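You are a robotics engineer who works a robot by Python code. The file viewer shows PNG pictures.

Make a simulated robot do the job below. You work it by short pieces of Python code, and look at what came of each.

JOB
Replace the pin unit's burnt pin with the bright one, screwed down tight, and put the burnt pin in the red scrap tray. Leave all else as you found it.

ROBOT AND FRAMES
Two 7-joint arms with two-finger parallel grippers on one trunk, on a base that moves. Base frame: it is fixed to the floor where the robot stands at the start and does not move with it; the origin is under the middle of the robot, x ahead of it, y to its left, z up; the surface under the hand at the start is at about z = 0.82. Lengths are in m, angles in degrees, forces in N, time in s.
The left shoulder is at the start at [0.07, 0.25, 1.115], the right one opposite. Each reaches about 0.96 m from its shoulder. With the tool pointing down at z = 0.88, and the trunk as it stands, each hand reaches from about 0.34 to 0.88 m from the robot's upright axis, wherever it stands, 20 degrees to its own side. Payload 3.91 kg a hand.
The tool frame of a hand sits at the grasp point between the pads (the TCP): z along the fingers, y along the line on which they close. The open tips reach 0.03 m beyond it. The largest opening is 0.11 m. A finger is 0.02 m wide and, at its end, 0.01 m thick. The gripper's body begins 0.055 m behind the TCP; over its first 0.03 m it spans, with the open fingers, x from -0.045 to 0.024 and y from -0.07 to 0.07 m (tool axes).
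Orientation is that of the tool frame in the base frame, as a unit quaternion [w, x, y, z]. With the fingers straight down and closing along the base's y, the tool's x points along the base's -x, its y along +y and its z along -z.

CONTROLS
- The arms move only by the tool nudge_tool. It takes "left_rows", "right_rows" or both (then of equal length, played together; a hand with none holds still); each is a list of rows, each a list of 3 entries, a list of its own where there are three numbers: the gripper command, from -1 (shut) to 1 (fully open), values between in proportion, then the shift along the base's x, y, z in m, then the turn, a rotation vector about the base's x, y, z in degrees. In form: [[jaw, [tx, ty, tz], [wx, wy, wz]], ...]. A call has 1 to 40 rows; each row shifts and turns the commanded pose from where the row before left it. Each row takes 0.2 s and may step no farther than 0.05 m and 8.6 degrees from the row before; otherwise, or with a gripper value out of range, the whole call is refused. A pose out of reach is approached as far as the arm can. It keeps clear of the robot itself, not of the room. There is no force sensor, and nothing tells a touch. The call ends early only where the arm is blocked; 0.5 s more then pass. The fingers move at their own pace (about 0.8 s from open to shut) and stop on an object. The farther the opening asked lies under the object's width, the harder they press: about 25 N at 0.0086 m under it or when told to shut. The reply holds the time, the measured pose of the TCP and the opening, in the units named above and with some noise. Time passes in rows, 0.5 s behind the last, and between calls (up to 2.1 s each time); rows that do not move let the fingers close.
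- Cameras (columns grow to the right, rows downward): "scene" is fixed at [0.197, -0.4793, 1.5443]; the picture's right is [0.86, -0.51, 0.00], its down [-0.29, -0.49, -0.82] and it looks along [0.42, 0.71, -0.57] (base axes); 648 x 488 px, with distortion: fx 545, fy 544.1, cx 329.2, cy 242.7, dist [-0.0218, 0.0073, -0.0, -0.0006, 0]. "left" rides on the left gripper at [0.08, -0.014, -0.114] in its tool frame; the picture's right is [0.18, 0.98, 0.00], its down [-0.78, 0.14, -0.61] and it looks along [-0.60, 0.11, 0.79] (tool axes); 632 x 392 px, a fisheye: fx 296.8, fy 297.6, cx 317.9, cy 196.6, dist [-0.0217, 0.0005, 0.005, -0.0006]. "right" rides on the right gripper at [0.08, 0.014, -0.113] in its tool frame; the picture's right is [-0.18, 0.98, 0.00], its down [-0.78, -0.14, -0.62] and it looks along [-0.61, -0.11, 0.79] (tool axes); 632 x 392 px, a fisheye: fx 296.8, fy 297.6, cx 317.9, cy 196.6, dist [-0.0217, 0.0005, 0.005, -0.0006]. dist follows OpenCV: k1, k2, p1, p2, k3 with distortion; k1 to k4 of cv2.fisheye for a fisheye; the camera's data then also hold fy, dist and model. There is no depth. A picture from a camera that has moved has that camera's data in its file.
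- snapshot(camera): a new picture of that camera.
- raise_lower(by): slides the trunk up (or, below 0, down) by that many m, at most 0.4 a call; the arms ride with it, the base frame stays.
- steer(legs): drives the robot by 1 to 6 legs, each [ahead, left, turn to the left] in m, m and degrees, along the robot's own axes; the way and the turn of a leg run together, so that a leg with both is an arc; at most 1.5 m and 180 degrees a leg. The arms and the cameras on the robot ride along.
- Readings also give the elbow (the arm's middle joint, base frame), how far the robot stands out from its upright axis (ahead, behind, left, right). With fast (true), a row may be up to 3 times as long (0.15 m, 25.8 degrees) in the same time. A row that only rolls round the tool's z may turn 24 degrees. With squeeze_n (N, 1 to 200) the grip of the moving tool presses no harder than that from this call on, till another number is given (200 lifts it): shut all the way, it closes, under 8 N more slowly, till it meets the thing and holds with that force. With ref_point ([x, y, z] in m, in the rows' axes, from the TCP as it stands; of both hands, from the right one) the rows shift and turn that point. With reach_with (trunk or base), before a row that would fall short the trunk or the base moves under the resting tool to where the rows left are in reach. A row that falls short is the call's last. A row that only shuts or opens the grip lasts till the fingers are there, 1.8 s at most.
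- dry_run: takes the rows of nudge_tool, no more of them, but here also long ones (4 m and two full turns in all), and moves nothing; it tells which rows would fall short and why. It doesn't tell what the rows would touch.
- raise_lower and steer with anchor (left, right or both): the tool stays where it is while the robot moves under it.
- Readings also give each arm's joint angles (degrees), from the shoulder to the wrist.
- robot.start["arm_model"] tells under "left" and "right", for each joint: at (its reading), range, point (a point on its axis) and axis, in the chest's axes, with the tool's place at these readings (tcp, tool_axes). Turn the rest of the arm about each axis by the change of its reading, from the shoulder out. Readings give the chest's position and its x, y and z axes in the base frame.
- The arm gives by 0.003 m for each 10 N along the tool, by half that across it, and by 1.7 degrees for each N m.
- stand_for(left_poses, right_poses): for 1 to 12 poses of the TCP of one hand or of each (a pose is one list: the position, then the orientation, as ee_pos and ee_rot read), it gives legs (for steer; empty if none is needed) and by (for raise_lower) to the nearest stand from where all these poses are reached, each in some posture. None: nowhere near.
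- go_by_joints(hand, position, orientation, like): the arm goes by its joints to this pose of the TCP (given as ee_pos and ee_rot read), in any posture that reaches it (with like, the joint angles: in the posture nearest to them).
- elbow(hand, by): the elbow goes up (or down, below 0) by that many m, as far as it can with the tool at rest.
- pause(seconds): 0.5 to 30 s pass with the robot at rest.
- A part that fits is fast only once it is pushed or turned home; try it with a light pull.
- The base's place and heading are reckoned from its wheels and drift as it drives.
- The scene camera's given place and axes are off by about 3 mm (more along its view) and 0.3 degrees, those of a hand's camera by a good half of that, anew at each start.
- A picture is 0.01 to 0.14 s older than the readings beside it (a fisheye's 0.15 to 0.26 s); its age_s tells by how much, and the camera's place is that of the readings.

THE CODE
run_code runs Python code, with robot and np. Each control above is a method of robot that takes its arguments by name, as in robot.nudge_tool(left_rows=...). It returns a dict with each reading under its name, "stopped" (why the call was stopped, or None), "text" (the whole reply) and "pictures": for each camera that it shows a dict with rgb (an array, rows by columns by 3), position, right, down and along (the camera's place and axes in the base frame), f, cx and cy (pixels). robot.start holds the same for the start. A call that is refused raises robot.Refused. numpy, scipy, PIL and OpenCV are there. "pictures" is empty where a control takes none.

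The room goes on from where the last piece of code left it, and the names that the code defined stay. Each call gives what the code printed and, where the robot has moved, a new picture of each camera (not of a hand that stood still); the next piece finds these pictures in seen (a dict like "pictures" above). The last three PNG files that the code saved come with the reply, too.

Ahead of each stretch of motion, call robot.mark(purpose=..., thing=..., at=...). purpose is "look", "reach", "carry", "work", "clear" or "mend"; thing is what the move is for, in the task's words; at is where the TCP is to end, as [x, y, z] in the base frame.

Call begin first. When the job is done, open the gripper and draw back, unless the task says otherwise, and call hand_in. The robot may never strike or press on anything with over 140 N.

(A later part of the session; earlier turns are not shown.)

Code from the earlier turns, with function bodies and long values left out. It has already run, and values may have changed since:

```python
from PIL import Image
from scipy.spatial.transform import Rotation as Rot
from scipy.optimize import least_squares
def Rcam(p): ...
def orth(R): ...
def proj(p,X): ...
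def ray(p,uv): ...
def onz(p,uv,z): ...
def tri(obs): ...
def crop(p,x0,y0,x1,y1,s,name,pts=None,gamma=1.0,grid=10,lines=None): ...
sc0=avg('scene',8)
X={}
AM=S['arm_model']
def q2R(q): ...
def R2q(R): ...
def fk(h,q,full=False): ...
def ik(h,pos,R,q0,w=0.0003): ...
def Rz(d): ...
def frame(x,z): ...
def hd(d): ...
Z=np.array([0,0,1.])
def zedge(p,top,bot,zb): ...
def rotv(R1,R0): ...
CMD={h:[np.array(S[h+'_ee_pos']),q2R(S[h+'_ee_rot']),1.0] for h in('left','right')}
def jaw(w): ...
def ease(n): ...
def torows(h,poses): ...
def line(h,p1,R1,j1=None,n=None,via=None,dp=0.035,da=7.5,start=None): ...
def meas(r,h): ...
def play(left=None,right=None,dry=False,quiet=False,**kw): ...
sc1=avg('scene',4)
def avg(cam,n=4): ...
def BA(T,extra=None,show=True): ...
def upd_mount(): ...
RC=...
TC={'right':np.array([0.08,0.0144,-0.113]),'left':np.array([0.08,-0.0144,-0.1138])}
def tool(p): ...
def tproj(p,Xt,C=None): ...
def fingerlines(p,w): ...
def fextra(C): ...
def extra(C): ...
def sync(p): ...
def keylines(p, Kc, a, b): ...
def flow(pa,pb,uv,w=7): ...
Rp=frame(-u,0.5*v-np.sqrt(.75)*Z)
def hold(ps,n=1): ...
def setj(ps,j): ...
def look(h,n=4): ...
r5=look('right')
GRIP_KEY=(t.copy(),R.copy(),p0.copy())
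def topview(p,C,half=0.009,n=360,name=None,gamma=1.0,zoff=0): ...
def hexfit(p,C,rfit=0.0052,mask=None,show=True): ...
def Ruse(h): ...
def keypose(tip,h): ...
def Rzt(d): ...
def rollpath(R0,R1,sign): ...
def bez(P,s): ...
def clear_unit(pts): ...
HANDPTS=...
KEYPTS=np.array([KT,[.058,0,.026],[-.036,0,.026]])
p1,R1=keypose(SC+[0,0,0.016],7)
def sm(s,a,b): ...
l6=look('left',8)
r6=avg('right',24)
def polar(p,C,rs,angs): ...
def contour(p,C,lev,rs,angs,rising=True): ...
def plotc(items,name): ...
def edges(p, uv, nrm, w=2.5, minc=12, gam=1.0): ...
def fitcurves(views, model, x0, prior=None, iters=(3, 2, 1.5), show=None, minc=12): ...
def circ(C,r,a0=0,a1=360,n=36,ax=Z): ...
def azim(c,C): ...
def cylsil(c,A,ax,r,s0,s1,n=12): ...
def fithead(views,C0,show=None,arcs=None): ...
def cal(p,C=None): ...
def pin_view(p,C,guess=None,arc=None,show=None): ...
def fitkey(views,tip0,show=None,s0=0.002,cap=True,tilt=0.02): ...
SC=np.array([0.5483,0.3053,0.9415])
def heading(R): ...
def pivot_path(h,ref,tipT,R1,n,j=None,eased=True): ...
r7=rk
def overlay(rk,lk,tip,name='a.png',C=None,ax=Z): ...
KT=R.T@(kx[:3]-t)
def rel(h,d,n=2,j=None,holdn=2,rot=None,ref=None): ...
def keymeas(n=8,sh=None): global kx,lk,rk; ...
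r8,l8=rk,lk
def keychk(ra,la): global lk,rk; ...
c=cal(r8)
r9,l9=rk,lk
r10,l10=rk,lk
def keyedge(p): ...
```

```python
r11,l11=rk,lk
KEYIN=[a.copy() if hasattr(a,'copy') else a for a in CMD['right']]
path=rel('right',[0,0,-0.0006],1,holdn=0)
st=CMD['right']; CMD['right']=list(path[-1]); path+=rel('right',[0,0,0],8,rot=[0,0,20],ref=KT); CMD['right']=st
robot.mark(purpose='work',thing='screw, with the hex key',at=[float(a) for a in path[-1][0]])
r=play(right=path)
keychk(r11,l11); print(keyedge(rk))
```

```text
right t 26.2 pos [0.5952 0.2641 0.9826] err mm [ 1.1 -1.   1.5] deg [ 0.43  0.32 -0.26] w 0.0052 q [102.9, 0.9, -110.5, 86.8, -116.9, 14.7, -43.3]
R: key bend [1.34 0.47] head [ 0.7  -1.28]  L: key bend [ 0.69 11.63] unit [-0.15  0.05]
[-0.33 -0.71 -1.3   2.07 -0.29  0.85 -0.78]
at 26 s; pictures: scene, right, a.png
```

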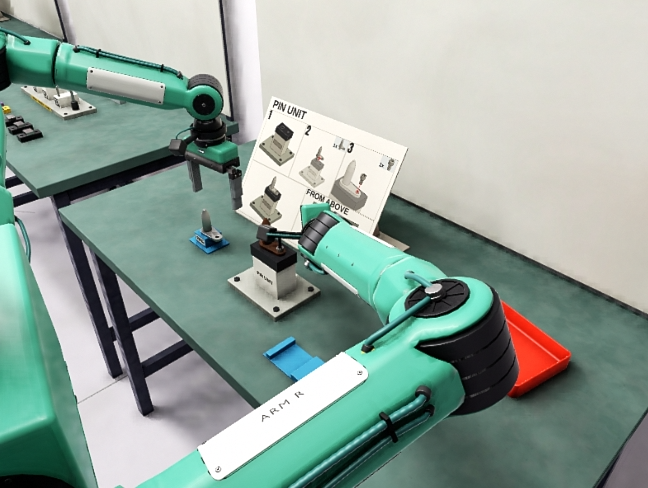

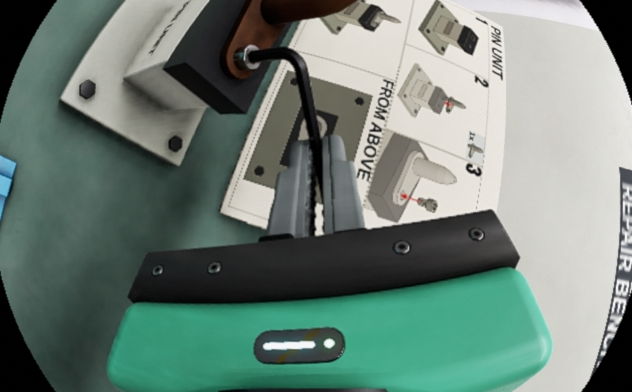

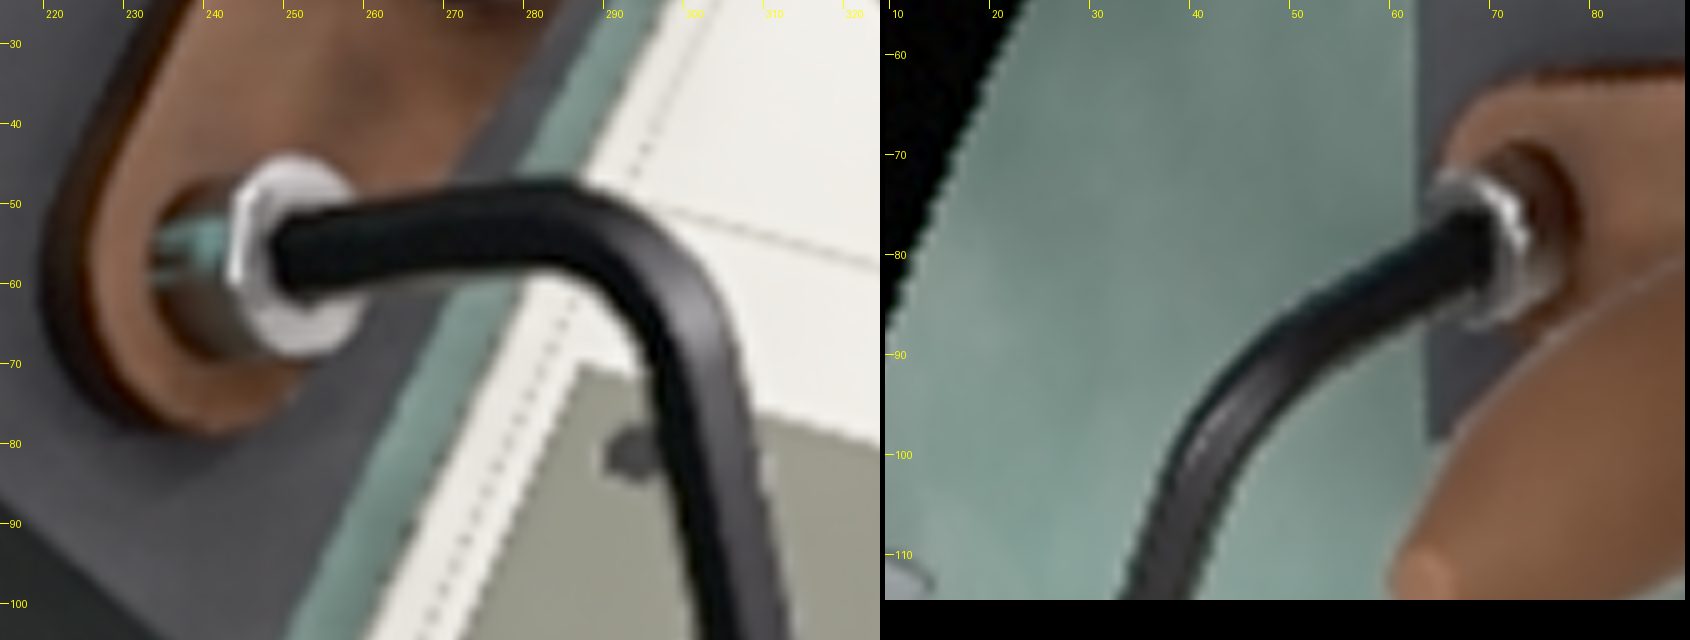

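```python
r12,l12=rk,lk
cTR,e=tri([(cal(sc1),(407,147.5)),(cal(r7),(491,187)),(cal(r6),(493,42))]); print(cTR,e)
cBR,e=tri([(cal(sc0),(353,283)),(cal(r7),(243,160)),(cal(r6),(253.5,81.5))]); print(cBR,e)
cBL=onz(cal(sc0),(232.5,209),cBR[2]); print(cBL)
e1=(cBL-cBR); L1=np.linalg.norm(e1); e1/=L1; e2=cTR-cBR; e2-=e1*(e2@e1); L2=np.linalg.norm(e2); e2/=L2; e3=np.cross(e1,e2)
def clear_card(pts):
    q=np.atleast_2d(pts)-cBR; a,b,c=q@e1,q@e2,q@e3
    return np.sqrt(np.maximum(0,np.maximum(-a,a-L1))**2+np.maximum(0,np.maximum(-b,b-L2))**2+c**2).min()
WRIST=np.array([[0.05*np.cos(a),0.05*np.sin(a),z] for a in np.linspace(0,6.28,12) for z in(-.12,-.16,-.2,-.24)])
for h in(70,90,100,110,120,130,140):
    p,R=keypose(SC-[0,0,.005],h); print(h,round(clear_card(np.vstack([HANDPTS,KEYPTS,WRIST])@R.T+p)*1000))
path=rel('right',[0,0,0],14,rot=[0,0,50],ref=KT); play(right=path,dry=True);
```

```text
[0.8367 0.3037 1.0848] [array([-0.25, -0.8 ]), array([-1.07, -0.1 ]), array([0.02, 0.59])]
[0.694  0.2669 0.8218] [array([ 0.32, -0.49]), array([-1.23, -0.38]), array([0.25, 0.2 ])]
[0.59   0.6783 0.8218]
70 119
90 107
100 102
110 81
120 66
130 54
140 45
every row is in reach
at 26 s; pictures: scene
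```

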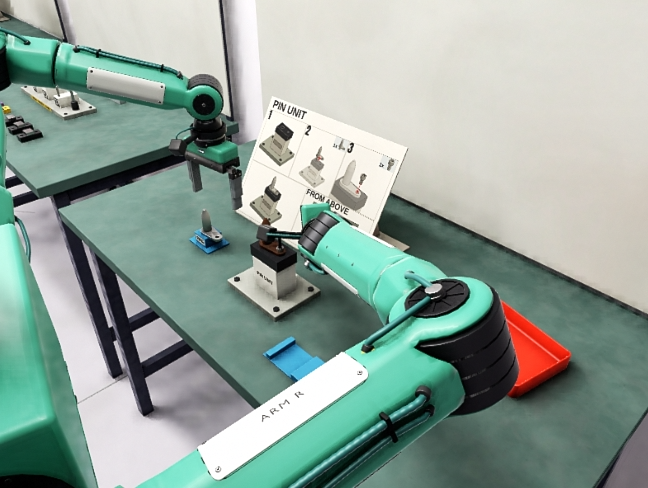

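```python
path=rel('right',[0,0,0.0002],8,rot=[0,0,20],ref=KT)
r=play(right=path)
keychk(r12,l12); print(keyedge(rk)); r13,l13=rk,lk
```

```text
right t 28.3 pos [0.6062 0.2835 0.9836] err mm [ 1.2 -0.   2.3] deg [ 0.1   0.37 -0.18] w 0.0052 q [119.5, -16.9, -143.0, 71.9, -119.3, -31.8, -22.3]
R: key bend [4.95 6.11] head [ 0.29 -1.58]  L: key bend [-0.37 46.54] unit [-0.1  -0.06]
[-0.09 -0.35 -1.36  2.49 -0.62  0.94 -0.54]
at 28 s; pictures: scene, right, a.png
```

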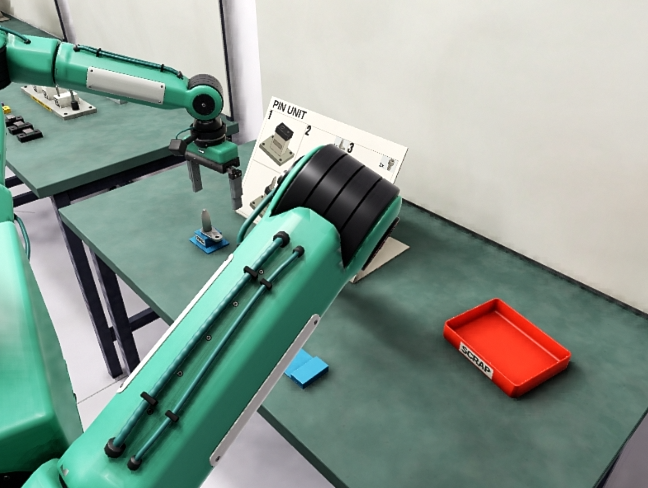

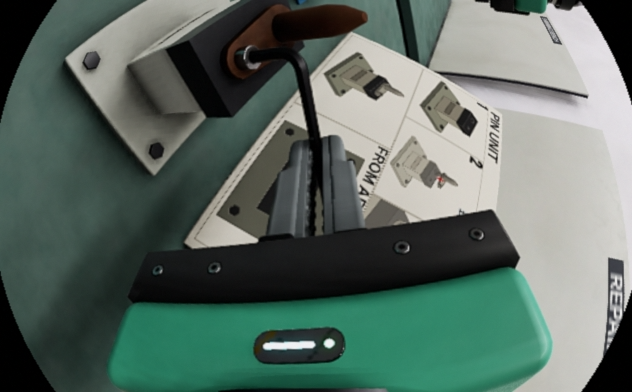

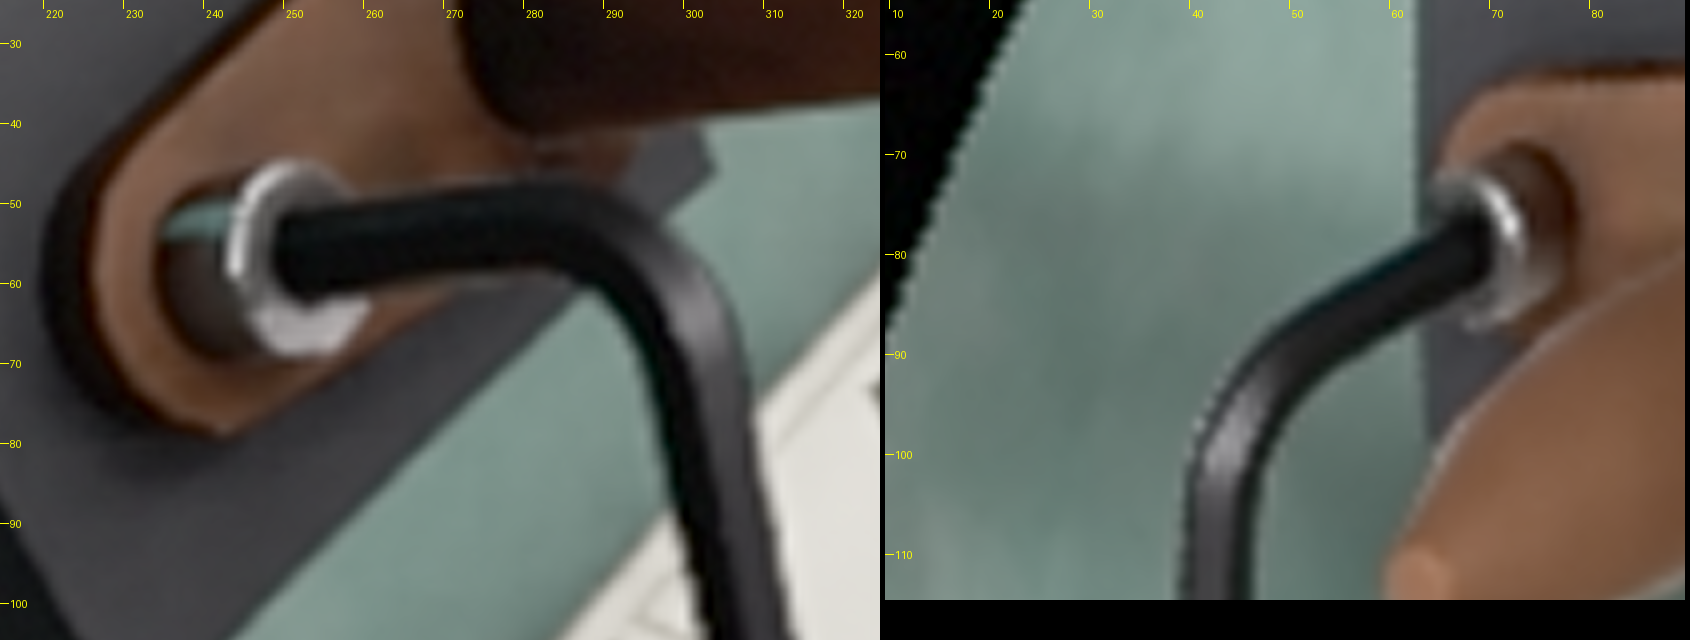

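```python
path=rel('right',[0,0,0.019],5)
robot.mark(purpose='clear',thing='hex key out of the screw',at=[float(a) for a in path[-1][0]])
r=play(right=path)
r14=look('right',16); l14=look('left',12)
a=azim(r14,SC); pin_view(r14,SC); l14['shift']=l6['shift']
plotc(((r14,SC,'r14'),(l14,SC,'l14')),'a.png')
Image.fromarray(np.hstack([topview(p,SC,n=450) for p in(r14,l14,l6)])).save('b.png')
```

```text
right t 29.8 pos [0.606  0.2844 1.0003] err mm [ 1.   0.9 -0. ] deg [-0.16  0.26  0.02] w 0.0052 q [118.7, -13.7, -137.5, 72.1, -130.3, -28.8, -15.1]
right shift [1.061 1.018] r 6.62 rms 0.18
at 30 s; pictures: scene, right, a.png, b.png
```

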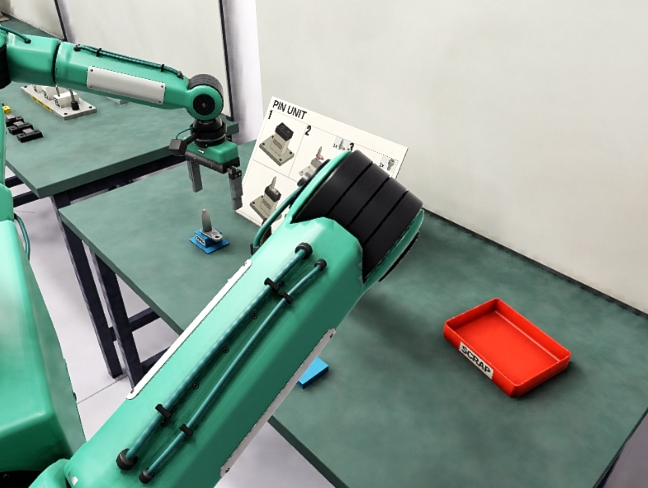

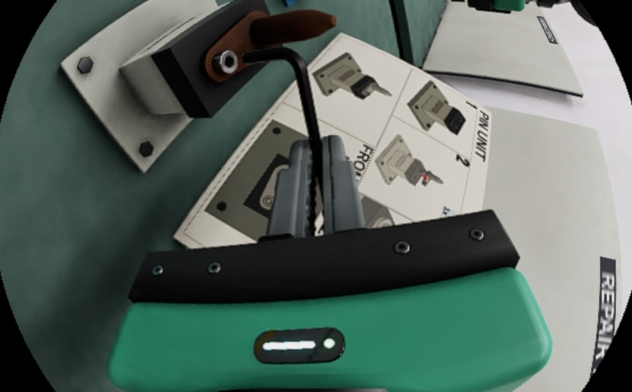

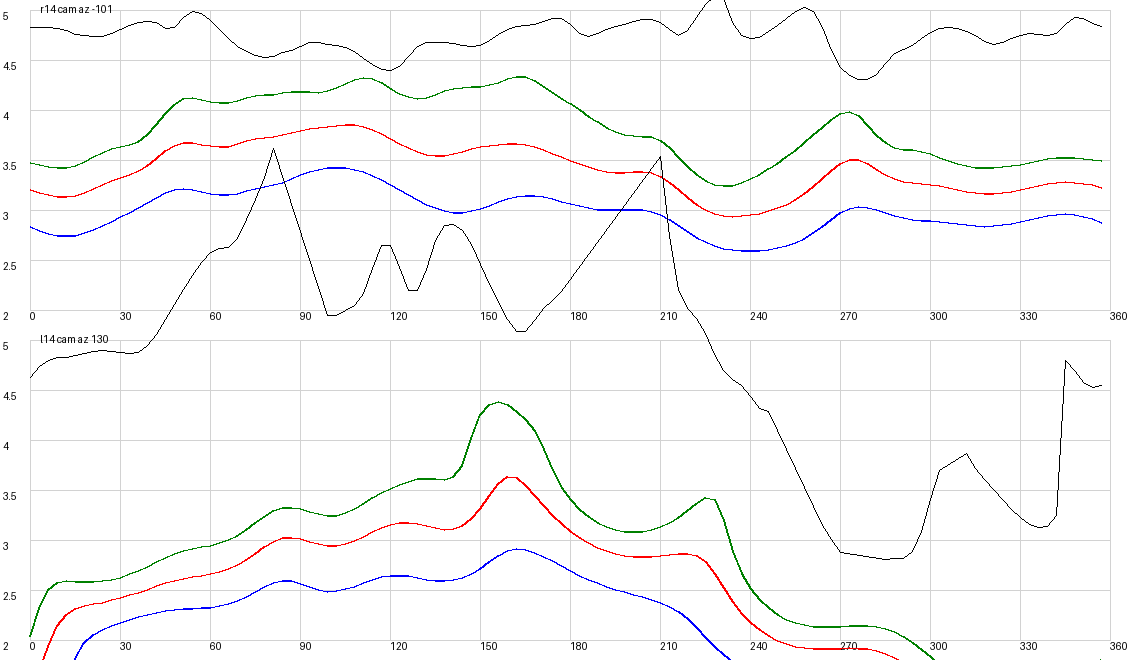

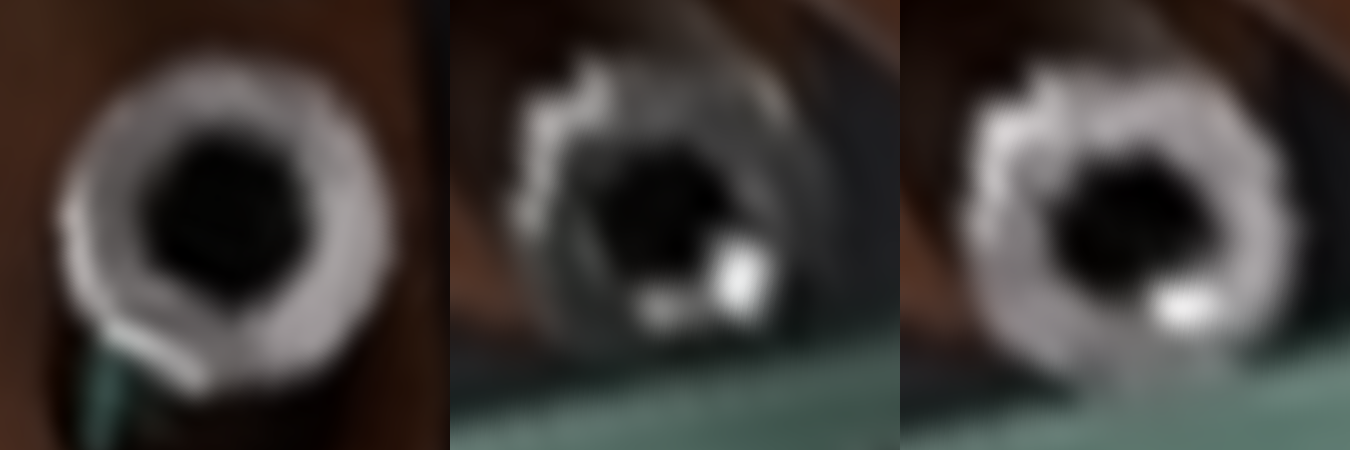

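```python
dB=Ruse(7).T@tool(r6)[1]; dP=tool(r6)[0]-keypose(np.array([0.5477,0.3065,0.9415+.016]),7)[0]*0-p1
print(np.degrees(Rot.from_matrix(dB).as_rotvec()),dP)
pKey=GRIP_KEY[2]+dP; RKey=Rp@dB     # same commanded pose as at the pick
p0,R0,_=CMD['right']; pe=pKey+[0,0,0.012]
fR,ph=rollpath(R0,RKey,-1); print(ph)
N=25; ss=ease(N)
path=[(bez([p0,p0+[0,-0.02,.06],[0.52,0.16,1.05],pe+[0,0,.12],pe],s),fR(sm(s,0.03,0.93)),-1) for s in ss]
print([round(clear_unit(np.vstack([HANDPTS,KEYPTS])@R.T+p)*1000) for p,R,_ in path])
rw=torows('right',path); print(max(np.linalg.norm(a[1]) for a in rw),max(np.linalg.norm(a[2]) for a in rw))
play(right=path,dry=True);
```

```text
[-0.169  -0.0967 -0.3603] [ 0.0008 -0.0001  0.0006]
-120.11521758133642
[14, 18, 20, 26, 33, 40, 51, 63, 75, 89, 91, 93, 95, 96, 97, 95, 94, 88, 79, 69, 53, 35, 19, 9, 3]
0.019244461275648075 6.729597675281508
right hand would fall short: row 13, 14, 15, 16, 17, 18, 19, 20, 21, 22 (row 13: the arm would meet the robot's body; short by 0.006 m and 3.0 degrees; another posture of the arm reaches the last pose; with reach_with the robot looks for a place from which the rows are in reach)
at 30 s; pictures: scene
```

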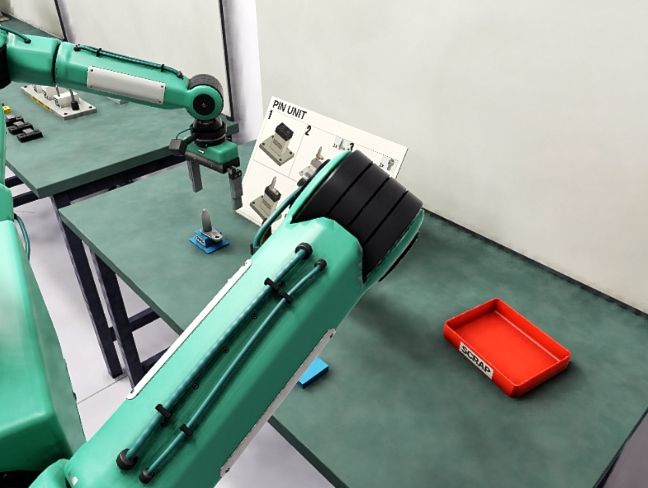

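```python
def hpr(h,pit,roll): return frame(hd(h+90),np.cos(np.radians(pit))*hd(h)-np.sin(np.radians(pit))*Z)@Rzt(roll)
print(np.degrees(rotv(hpr(13.3,60,-180),Rp)),np.degrees(rotv(hpr(90,30,0),R0)))
def ss_(s,a,b): x=sm(s,a,b); return x
def keyback(p0,h0,pe,N,hA=0.55,pA=0.2,rA=0.2):
    out=[]
    for s in ease(N):
        R=hpr(h0+(13.3-h0)*ss_(s,0.0,hA),30+30*ss_(s,pA,0.9),-180*ss_(s,rA,0.95))@Rot.from_rotvec(Rot.from_matrix(dB).as_rotvec()*s).as_matrix()
        out.append((bez([p0,p0+[-0.03,-0.06,.06],[0.50,0.17,1.05],pe+[0,0,.12],pe],s),R,-1))
    return out
path=keyback(p0,90,pe,30,rA=0.12)
print([round(clear_unit(np.vstack([HANDPTS,KEYPTS])@R.T+p)*1000) for p,R,_ in path])
rw=torows('right',path); print(max(np.linalg.norm(a[1]) for a in rw),max(np.linalg.norm(a[2]) for a in rw))
play(right=path,dry=True);
```

```text
[ 0. -0. -0.] [0. 0. 0.]
[14, 18, 23, 31, 35, 37, 38, 41, 47, 57, 68, 78, 87, 97, 100, 103, 106, 106, 104, 99, 94, 87, 80, 71, 59, 44, 29, 17, 8, 3]
0.015973829247428784 8.201186862694541
every row is in reach
at 30 s; pictures: scene
```

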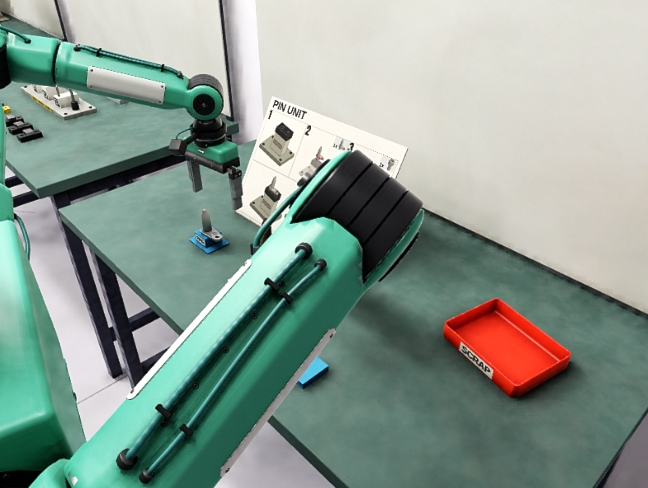

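```python
robot.mark(purpose='carry',thing='hex key back to its rest',at=[float(a) for a in pKey])
r=play(right=hold(path,1))
r15=look('right',6)
# where is the rest now, against the picture at the pick?
def restoff(p,ref):
    pts=[X[k] for k in('rest_fr','rest_nr','rest_in_n','rest_in_f')]
    return proj(cal(p),pts)
crop(r15,205,0,385,235,5,'a.png',gamma=0.6,pts=restoff(r15,None))
print(keyedge(r15),keyedge(r5))
```

```text
right t 36.1 pos [0.455  0.1437 0.8683] err mm [ 1.7 -1.2  0.3] deg [0.12 0.14 0.05] w 0.0052 q [119.1, -13.2, -124.2, 110.0, -108.5, 52.8, -151.7]
[-0.12  1.26 -0.84  1.05 -1.13  0.86 -0.85] [-0.21  1.09 -0.9   1.09 -1.23  0.65 -0.99]
at 36 s; pictures: scene, right, a.png
```

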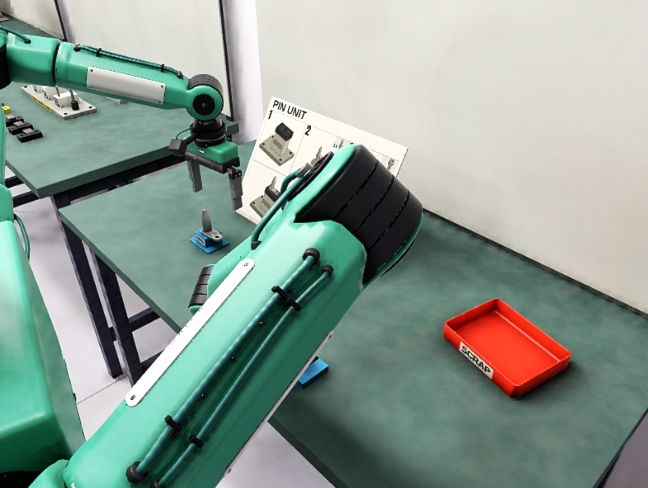

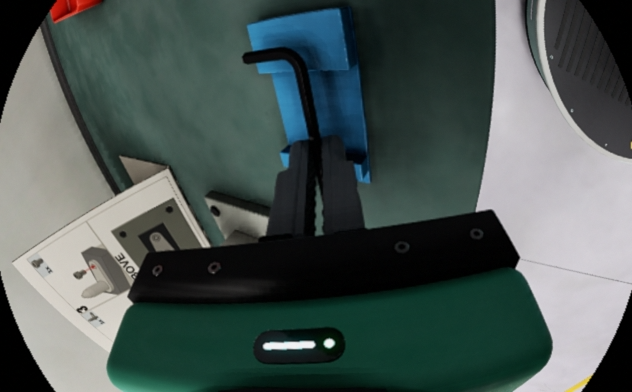

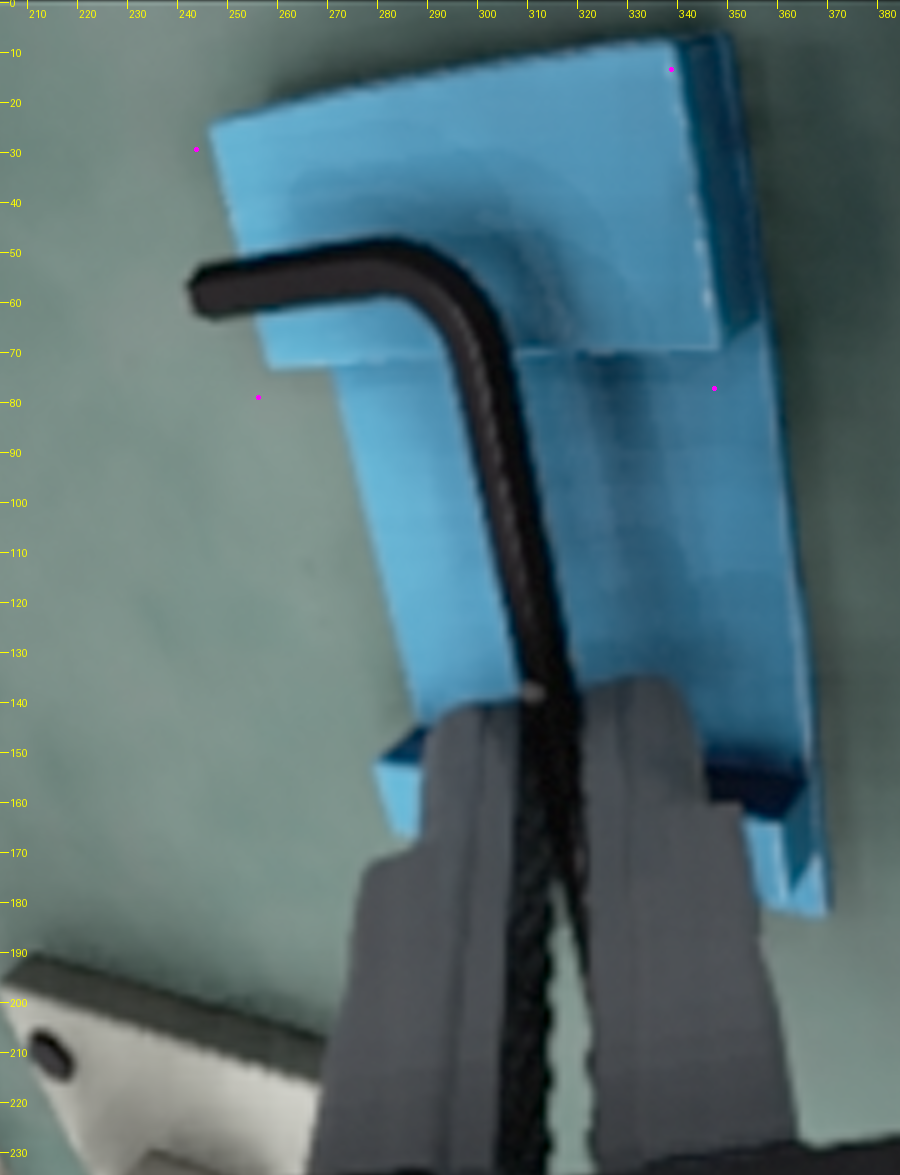

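```python
RESTP=np.array([X[k] for k in('rest_fr','rest_nr','rest_in_n','rest_in_f','rib_in_f')]); RESTP[:,2]=0.8315
def pnp_t(p,P3,uv):
    c=cal(p)
    s=least_squares(lambda d:(proj(c,P3-d)-np.array(uv)).ravel(),np.zeros(3),x_scale=.001); return tool(p)[0]+s.x,np.sqrt(np.mean(s.fun**2))
uv5=[(228.3,33.3),(324.6,13.8),(335.3,80.8),(241.8,83.3),(266.1,165.1)]
uv15=[(246.2,24.6),(340,8),(348.6,69.4),(258.2,73.2),(279.2,152.6)]
a,e=pnp_t(r5,RESTP,uv5); b,e2=pnp_t(r15,RESTP,uv15); print(a,e,b,e2,(a-b)*1000, np.degrees(rotv(tool(r15)[1],tool(r5)[1])))
TKEY=a
```

```text
[0.454  0.1449 0.8578] 0.9610450800202905 [0.4545 0.1465 0.8718] 0.8619194189070983 [ -0.4836  -1.5722 -14.0489] [ 0.1474 -0.2499 -0.058 ]
at 36 s; pictures: none, as the robot has not moved
```

```python
r=play(right=rel('right',[-0.0003,-0.001,-0.012],4,holdn=1))
r16=look('right',6)
uv16=[flow(r5,r16,uv,6) for uv in uv5]; print(np.round(np.array(uv16)-uv5,2))
q=dict(r16); 
for k in('position','right','down','along'): q[k]=r5[k]
b,e2=pnp_t(q,RESTP,uv16); print((TKEY-b)*1000, np.degrees(rotv(tool(r16)[1],tool(r5)[1])))
crop(r16,215,0,385,235,5,'a.png',gamma=0.6,pts=uv5)
```

```text
right t 37.2 pos [0.4532 0.143  0.858 ] err mm [ 0.2 -0.9  2. ] deg [ 0.14 -0.01  0.05] w 0.0052 q [115.0, -11.8, -123.0, 109.7, -111.3, 56.4, -152.3]
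[[ 2.83 -0.84]
 [ 0.94 -0.16]
 [ 0.92 -2.84]
 [ 2.89 -1.46]
 [ 2.22 -2.75]]
[ 1.3506  0.4708 -3.7694] [ 0.1235 -0.3578 -0.1102]
at 37 s; pictures: scene, right, a.png
```

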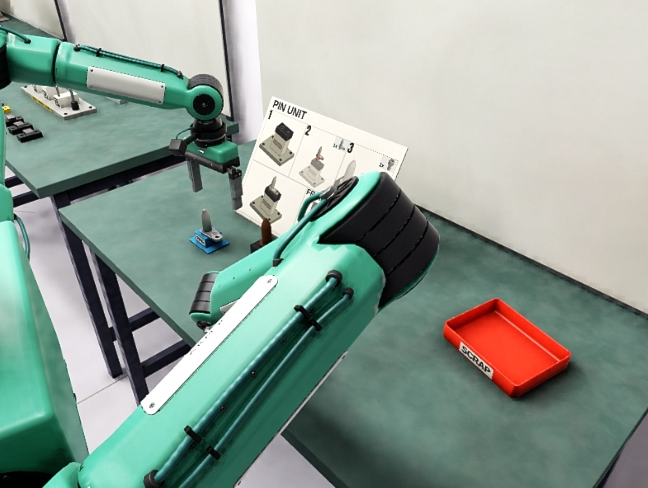

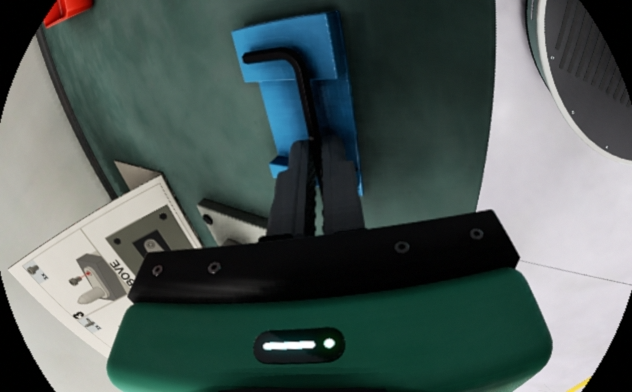

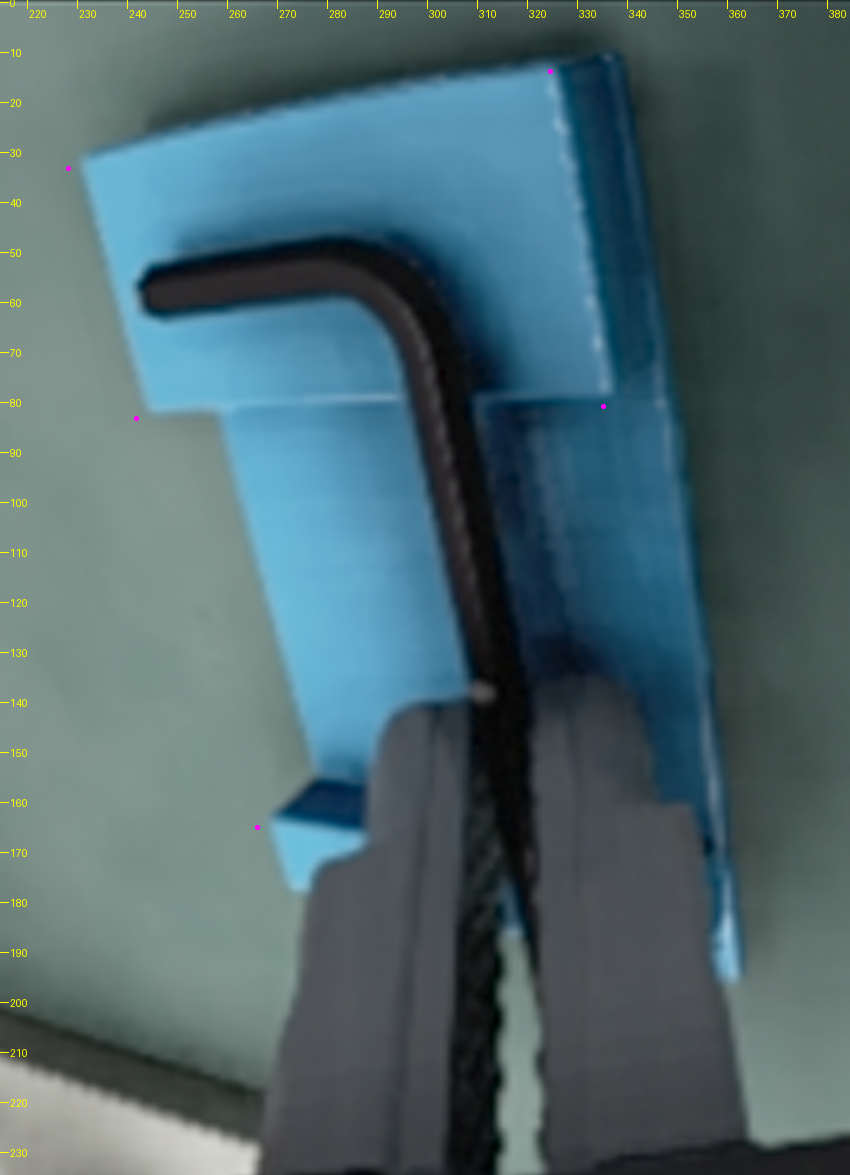

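```python
r=play(right=rel('right',[0.0006,0.0,-0.0026],2,holdn=1))
r17=look('right',6)
uv17=[flow(r5,r17,uv,6) for uv in uv5]; print(np.round(np.array(uv17)-uv5,2)); print(keyedge(r17))
crop(r17,215,0,385,235,5,'a.png',gamma=0.6,pts=uv5)
```

```text
right t 37.9 pos [0.4546 0.1427 0.8576] err mm [ 1.  -1.2  4.2] deg [-0.04 -0.29 -0.09] w 0.0052 q [115.0, -12.1, -123.1, 109.5, -111.5, 56.5, -152.1]
[[-0.52  0.31]
 [-2.67  0.58]
 [-2.53 -0.38]
 [-0.51  0.  ]
 [-1.01 -0.33]]
[-0.1   1.24 -0.54  1.09 -1.75  0.11 -1.5 ]
at 38 s; pictures: scene, a.png
```

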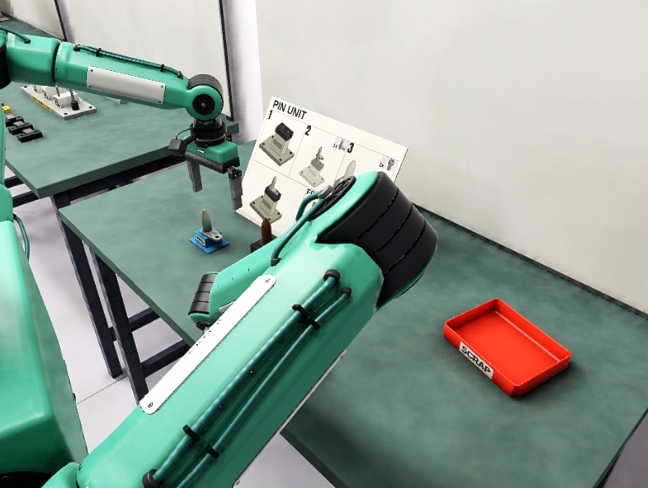

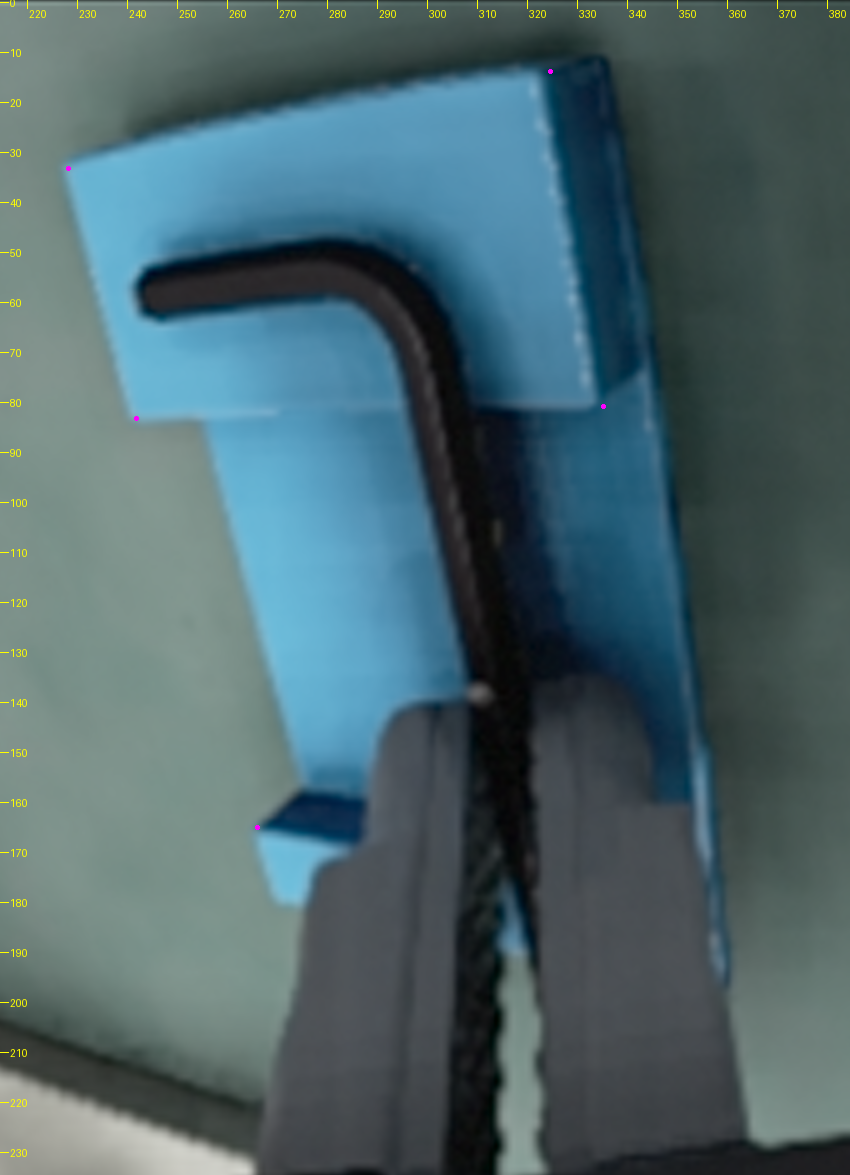

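```python
KEYPUT=[CMD['right'][0].copy(),CMD['right'][1].copy()]
p0,R0,_=CMD['right']
robot.mark(purpose='clear',thing='hex key',at=[float(a) for a in p0-0.03*R0[:,2]])
pa=p0+[0,0,0.001]
r=play(right=[(pa,R0,jaw(0.0098))]*2+[(pa-d*R0[:,2],R0,jaw(0.0098)) for d in(0.004,0.012,0.022)])
r18=look('right',4)
p0,R0,_=CMD['right']
def Rv(a): return frame(hd(a),-Z)@dB
pS=SC+[0,0,0.03+0.014]
fR,ph=rollpath(R0,Rv(148),+1); print(ph)
path=[(bez([p0,p0-0.09*R0[:,2]+[0,0,.03],[0.50,0.2,1.06],pS+[0,-0.01,.04],pS],s),fR(sm(s,0.03,1)),jaw(0.02)) for s in ease(20)]
rw=torows('right',path); print(max(np.linalg.norm(a[1]) for a in rw),max(np.linalg.norm(a[2]) for a in rw))
FING=np.array([[x,y,z] for x in(-.01,.01) for y,z in((-.02,.03),(.02,.03),(-.025,.01),(.025,.01),(-.025,-.02),(.025,-.02))])
print([round(clear_unit(np.vstack([HANDPTS,FING])@R.T+p)*1000) for p,R,_ in path])
pl=line('left',CMD['left'][0]+0.03*hd(112),CMD['left'][1],n=8); pl=hold(pl,12)
play(left=pl,right=path,dry=True);
```

```text
right t 39.3 pos [0.4432 0.1422 0.8744] err mm [0.3 0.9 0.9] deg [0.3  0.18 0.01] w 0.0105 q [116.9, -11.1, -121.1, 111.7, -109.6, 57.2, -152.2]
135.33910197870733
0.022504433084968117 8.401570467027263
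[12, 24, 42, 64, 84, 102, 118, 106, 92, 80, 70, 63, 59, 47, 35, 21, 11, 9, 9, 9]
right hand would fall short: row 17, 18, 19 (row 17: joint 2 at its end (1 is at the shoulder); short by 0.014 m and 8.0 degrees; no clear posture reaches the last pose from here; it does with the base 0.071 m ahead and 0.071 to the left; it does with the tool turned by [15.0, 3.0, 0.0] degrees about the base axes; with reach_with the robot looks for a place from which the rows are in reach)
at 39 s; pictures: scene, right
```

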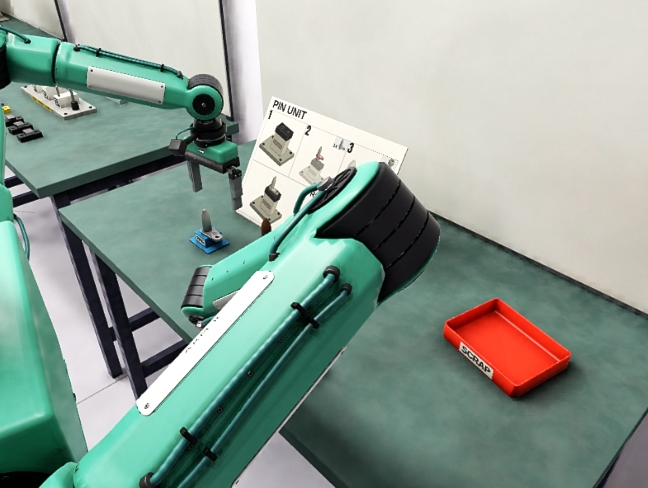

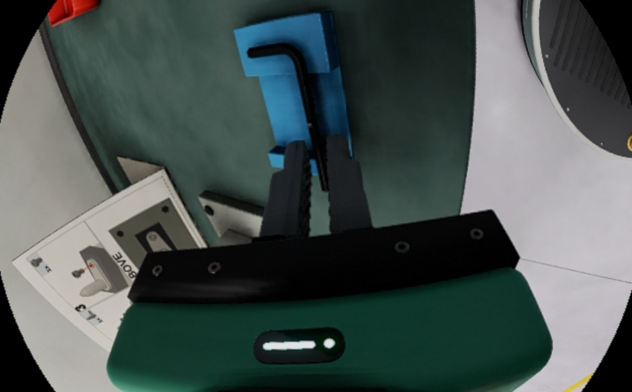

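```python
def margin(h,q):
    lo,hi=np.array(AM[h]['range']).T; return np.minimum(q-lo,hi-q)
def bestik(h,pos,R,q0,free7=False):
    lo,hi=np.array(AM[h]['range']).T
    def f(q):
        p,Rt=fk(h,q); m=np.maximum(0,25-margin(h,q))/25
        e=Rot.from_matrix(Rt@R.T).as_rotvec() if not free7 else Rt[:,2]-R[:,2]
        return np.r_[(p-pos)*100,e*20,0.1*m]
    s=least_squares(f,np.clip(q0,lo+1,hi-1),bounds=(lo,hi)); return s.x,np.linalg.norm(s.fun[:6])
for uv in[(60,208),(150,296),(272,417)]: print('table edge',onz(cal(sc0),uv,0.82))
print('leg',onz(cal(sc0),(145,413),0.0),onz(cal(sc0),(115,375),0.0))
TR=[onz(cal(sc1),uv,0.85) for uv in[(444,324),(497,298),(572,353),(514,385)]]; print(TR)
for dx,dy in((0.0,0.1),(0.03,0.1),(0.05,0.08),(0.05,0.12),(0.07,0.07),(0.08,0.1)):
    b=np.array([dx,dy,0]); print('base',b)
    for n,h,p,R,q0,f7 in(('screw','right',SC+[0,0,.06],Rv(148),[100,-10,-90,60,-90,90,0],True),('key','right',pKey,RKey,[115,-11,-121,111,-109,57,-152],False),
       ('tray','left',np.array([0.79,0.01,0.90]),frame(hd(-100),hd(-25)*np.sin(.35)-Z*np.cos(.35)),[90,0,80,50,90,-80,100],True),
       ('pin','left',np.array([0.539,0.345,0.98]),frame(hd(-77),-Z),[60,60,30,100,100,-90,100],False),('new','left',np.array([0.486,0.569,0.90]),frame(hd(-77),-Z),[30,90,0,100,100,-80,130],False)):
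        q,e=bestik(h,p-b,R,np.array(q0,float),f7); print('  ',n,np.round(q),round(e,3),'margin',round(margin(h,q).min()))
```

```text
table edge [0.208  0.9153 0.82  ]
table edge [0.3126 0.4441 0.82  ]
table edge [0.3981 0.0459 0.82  ]
leg [0.2601 0.8802 0.    ] [0.2103 1.1078 0.    ]
[array([0.7523, 0.0494, 0.85  ]), array([0.8901, 0.0532, 0.85  ]), array([ 0.8956, -0.1214,  0.85  ]), array([ 0.7556, -0.1206,  0.85  ])]
base [0.  0.1 0. ]
   screw [100. -11. -92.  67. -79.  90.  37.] 0.0 margin 12
   key [ 113.    1. -126.  122. -121.   59. -151.] 0.0 margin 21
   tray [ 87.  -5. -90.  43.  80. -69.  47.] 0.0 margin 18
   pin [ 123.   46. -124.  111.  108.  -74.  158.] 0.001 margin 14
   new [ 70.  80. -72. 111.  86. -90. 133.] 0.0 margin 25
base [0.03 0.1  0.  ]
   screw [100. -10. -91.  73. -79.  90.  37.] 0.0 margin 13
   key [ 111.    1. -123.  125. -122.   64. -148.] 0.0 margin 19
   tray [ 87.  -0. -90.  54.  77. -71.  47.] 0.0 margin 23
   pin [ 125.   49. -125.  116.  107.  -74.  161.] 0.001 margin 11
   new [ 59.  83. -61. 116.  86. -90. 134.] 0.0 margin 25
base [0.05 0.08 0.  ]
   screw [101. -13. -91.  73. -79.  90.  37.] 0.001 margin 10
   key [ 107.   -0. -118.  125. -122.   70. -149.] 0.0 margin 19
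   tray [ 74.   2. -66.  63.  54. -85. 108.] 0.0 margin 25
   pin [ 125.   54. -124.  120.  106.  -76.  161.] 0.001 margin 11
   new [ 24.  86. -26. 117.  86. -90. 131.] 0.0 margin 25
base [0.05 0.12 0.  ]
   screw [100.  -7. -90.  80. -80.  90.  37.] 0.0 margin 16
   key [ 109.    4. -122.  130. -125.   68. -147.] 0.0 margin 14
   tray [ 87.  -1. -90.  57.  76. -72.  51.] 0.0 margin 22
   pin [ 127.   47. -126.  120.  108.  -72.  165.] 0.001 margin 7
   new [ 53.  84. -55. 120.  86. -90. 138.] 0.0 margin 24
base [0.07 0.07 0.  ]
   screw [101. -14. -90.  74. -79.  90.  37.] 0.001 margin 9
   key [ 102.   -1. -115.  126. -123.   77. -149.] 0.0 margin 18
   tray [ 68.   3. -60.  70.  48. -90. 147.] 0.0 margin 25
   pin [ 126.   57. -124.  123.  105.  -78.  162.] 0.001 margin 10
   new [ 16.  95. -23. 119.  91. -81. 130.] 0.0 margin 25
base [0.08 0.1  0.  ]
   screw [101. -10. -90.  81. -79.  90. -44.] 0.0 margin 13
   key [ 103.    2. -117.  131. -125.   76. -146.] 0.0 margin 13
   tray [ 73.   2. -68.  68.  54. -86. 120.] 0.0 margin 25
   pin [ 128.   52. -126.  125.  106.  -75.  166.] 0.001 margin 6
   new [ -8. 109.  -9. 123.  98. -65. 134.] 0.0 margin 21
at 39 s; pictures: none, as the robot has not moved
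```

```python
p0,R0,_=CMD['right']
pM=np.array([0.53,0.135,1.01])
fR,ph=rollpath(R0,Rv(160),+1); print(ph)
path=[(bez([p0,p0-0.09*R0[:,2]+[0,0,.03],[0.47,0.135,1.02],pM],s),fR(sm(s,0.03,1)),jaw(0.02)) for s in ease(19)]
rw=torows('right',path); print(max(np.linalg.norm(a[1]) for a in rw),max(np.linalg.norm(a[2]) for a in rw))
print([round(clear_unit(np.vstack([HANDPTS,FING])@R.T+p)*1000) for p,R,_ in path])
print([round(clear_unit(np.vstack([HANDPTS,FING])@path[-1][1].T+pM+[0,d,0])*1000) for d in (0,.05,.11,.13)])
pl=hold(line('left',CMD['left'][0]+0.03*hd(112),CMD['left'][1],n=8),11)
d=play(left=pl,right=path,dry=True)
if 'every row' in d['text']:
    robot.mark(purpose='reach',thing='screw',at=[float(a) for a in SC+[0,0,0.024]])
    r=play(left=pl,right=path)
    rb=robot.steer(legs=[[0,0.11,0]],anchor='left'); print(rb['text'])
```

```text
123.34922836353675
0.01740883461495922 8.173896910795754
[11, 20, 34, 51, 66, 80, 93, 105, 115, 124, 132, 138, 136, 135, 134, 134, 132, 131, 131]
[131, 86, 48, 42]
every row is in reach
left t 43.4 pos [0.4848 0.5228 1.0007] err mm [-1.  -0.   0.7] deg [ 0.29  0.29 -0.1 ] w 0.1097 q [-14.3, 115.8, 6.7, 105.6, 112.0, -75.5, 39.5]
right t 43.4 pos [0.5312 0.1338 1.0128] err mm [ 1.2 -1.2  2.8] deg [-0.11  0.26 -0.28] w 0.0203 q [117.2, -2.3, -109.5, 83.2, -59.6, 74.8, -83.4]
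time_s: 46.4
left_ee_pos: [0.4855, 0.5225, 1.0022]
left_ee_rot: [-0.002, -0.19, 0.982, 0.003]
left_grip_width: 0.1097
left_joint angles: [-22.4, 124.8, 15.8, 115.0, 115.9, -68.7, 53.7]
left_elbow: [0.1778, 0.6877, 1.3208]
right_ee_pos: [0.5324, 0.2445, 1.0126]
right_ee_rot: [-0.001, 0.172, 0.985, 0.0]
right_grip_width: 0.0203
right_joint angles: [117.2, -2.3, -109.5, 83.3, -59.6, 74.8, -83.4]
right_elbow: [0.4302, -0.1043, 1.2893]
trunk travel left (down, up): [-0.549, 0.391]
robot x, y, heading: [-0.0001, 0.1093, -0.0]
stands out: [0.579, 0.29, 0.665, 0.31]
chest position: [0.0048, 0.1121, 1.115]
chest axes: [[1.0, -0.0003, -0.0036], [0.0003, 1.0, -0.0017], [0.0036, 0.0017, 1.0]]
at 46 s; pictures: scene, right, left
```

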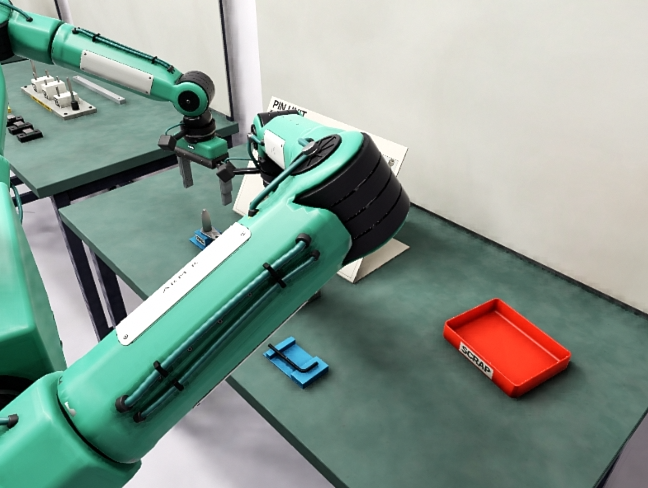

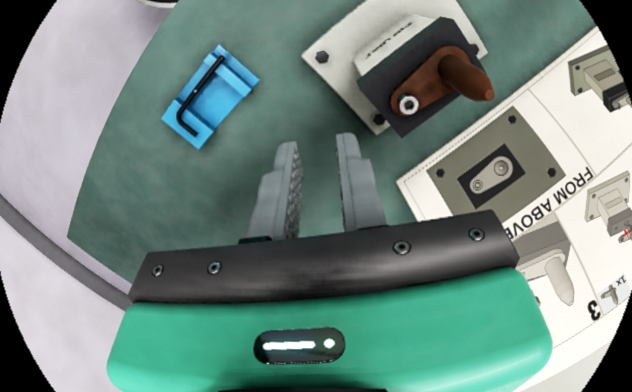

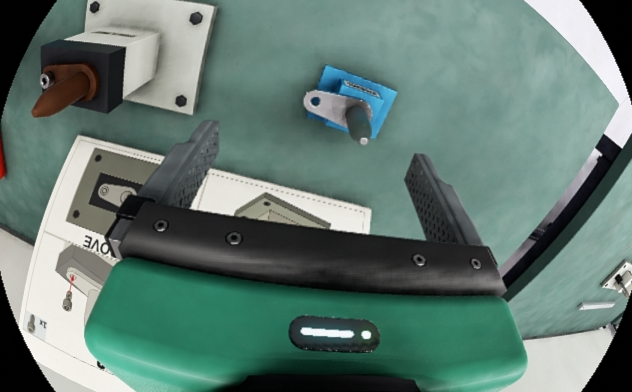

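```python
r19=look('right',8); l19=look('left',8)
CMD['right']=[np.array([0.5322,0.2447,1.0122]),frame(hd(160.2),-Z),jaw(0.02)]
CMD['left']=[np.array([0.4855,0.5225,1.0018]),frame(hd(201.9),-Z),1.0]
print(tool(r19)[0],tool(l19)[0],np.degrees(rotv(tool(r19)[1],CMD['right'][1])),np.degrees(rotv(tool(l19)[1],CMD['left'][1])))
def as_cmd(p,pose=None):
    # the picture with its camera placed by the commanded pose, which is steadier than the readings
    h=p['cam']; t,R=pose or CMD[h][:2]; q=dict(p); q.pop('shift',None); q['position']=t+R@TC[h]; q['right'],q['down'],q['along']=RC[h]@R.T; return q
r19c=as_cmd(r19); l19c=as_cmd(l19)
xr,e=fithead([r19c],onz(cal(r19c),(408,103),SC[2]),'a.png'); print(xr,e)
xl,e=fithead([l19c],onz(cal(l19c),(44,79),SC[2]),'b.png'); print(xl,e)
print(tri([(cal(r19c),proj(cal(r19c),xr[:3])[0]),(cal(l19c),proj(cal(l19c),xl[:3])[0])]))
BLK=np.array([X[k] for k in('blk_nr','blk_fr','blk_fl','blk_nl')])
crop(r19c,300,0,520,150,6,'c.png',gamma=.7,pts=proj(cal(r19c),BLK))
```

```text
[0.5328 0.2448 1.0115] [0.4854 0.5226 1.0019] [ 0.1763  0.0101 -0.0873] [0.2825 0.1817 0.0755]
[0.549  0.3047 0.9415 0.0067] 0.12875365412712594
[0.5477 0.3042 0.9415 0.0047] 0.7065716180277667
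(array([0.5481, 0.3045, 0.9419]), [array([-0.57, -0.73]), array([-0.17,  0.74])])
at 46 s; pictures: a.png, b.png, c.png
```

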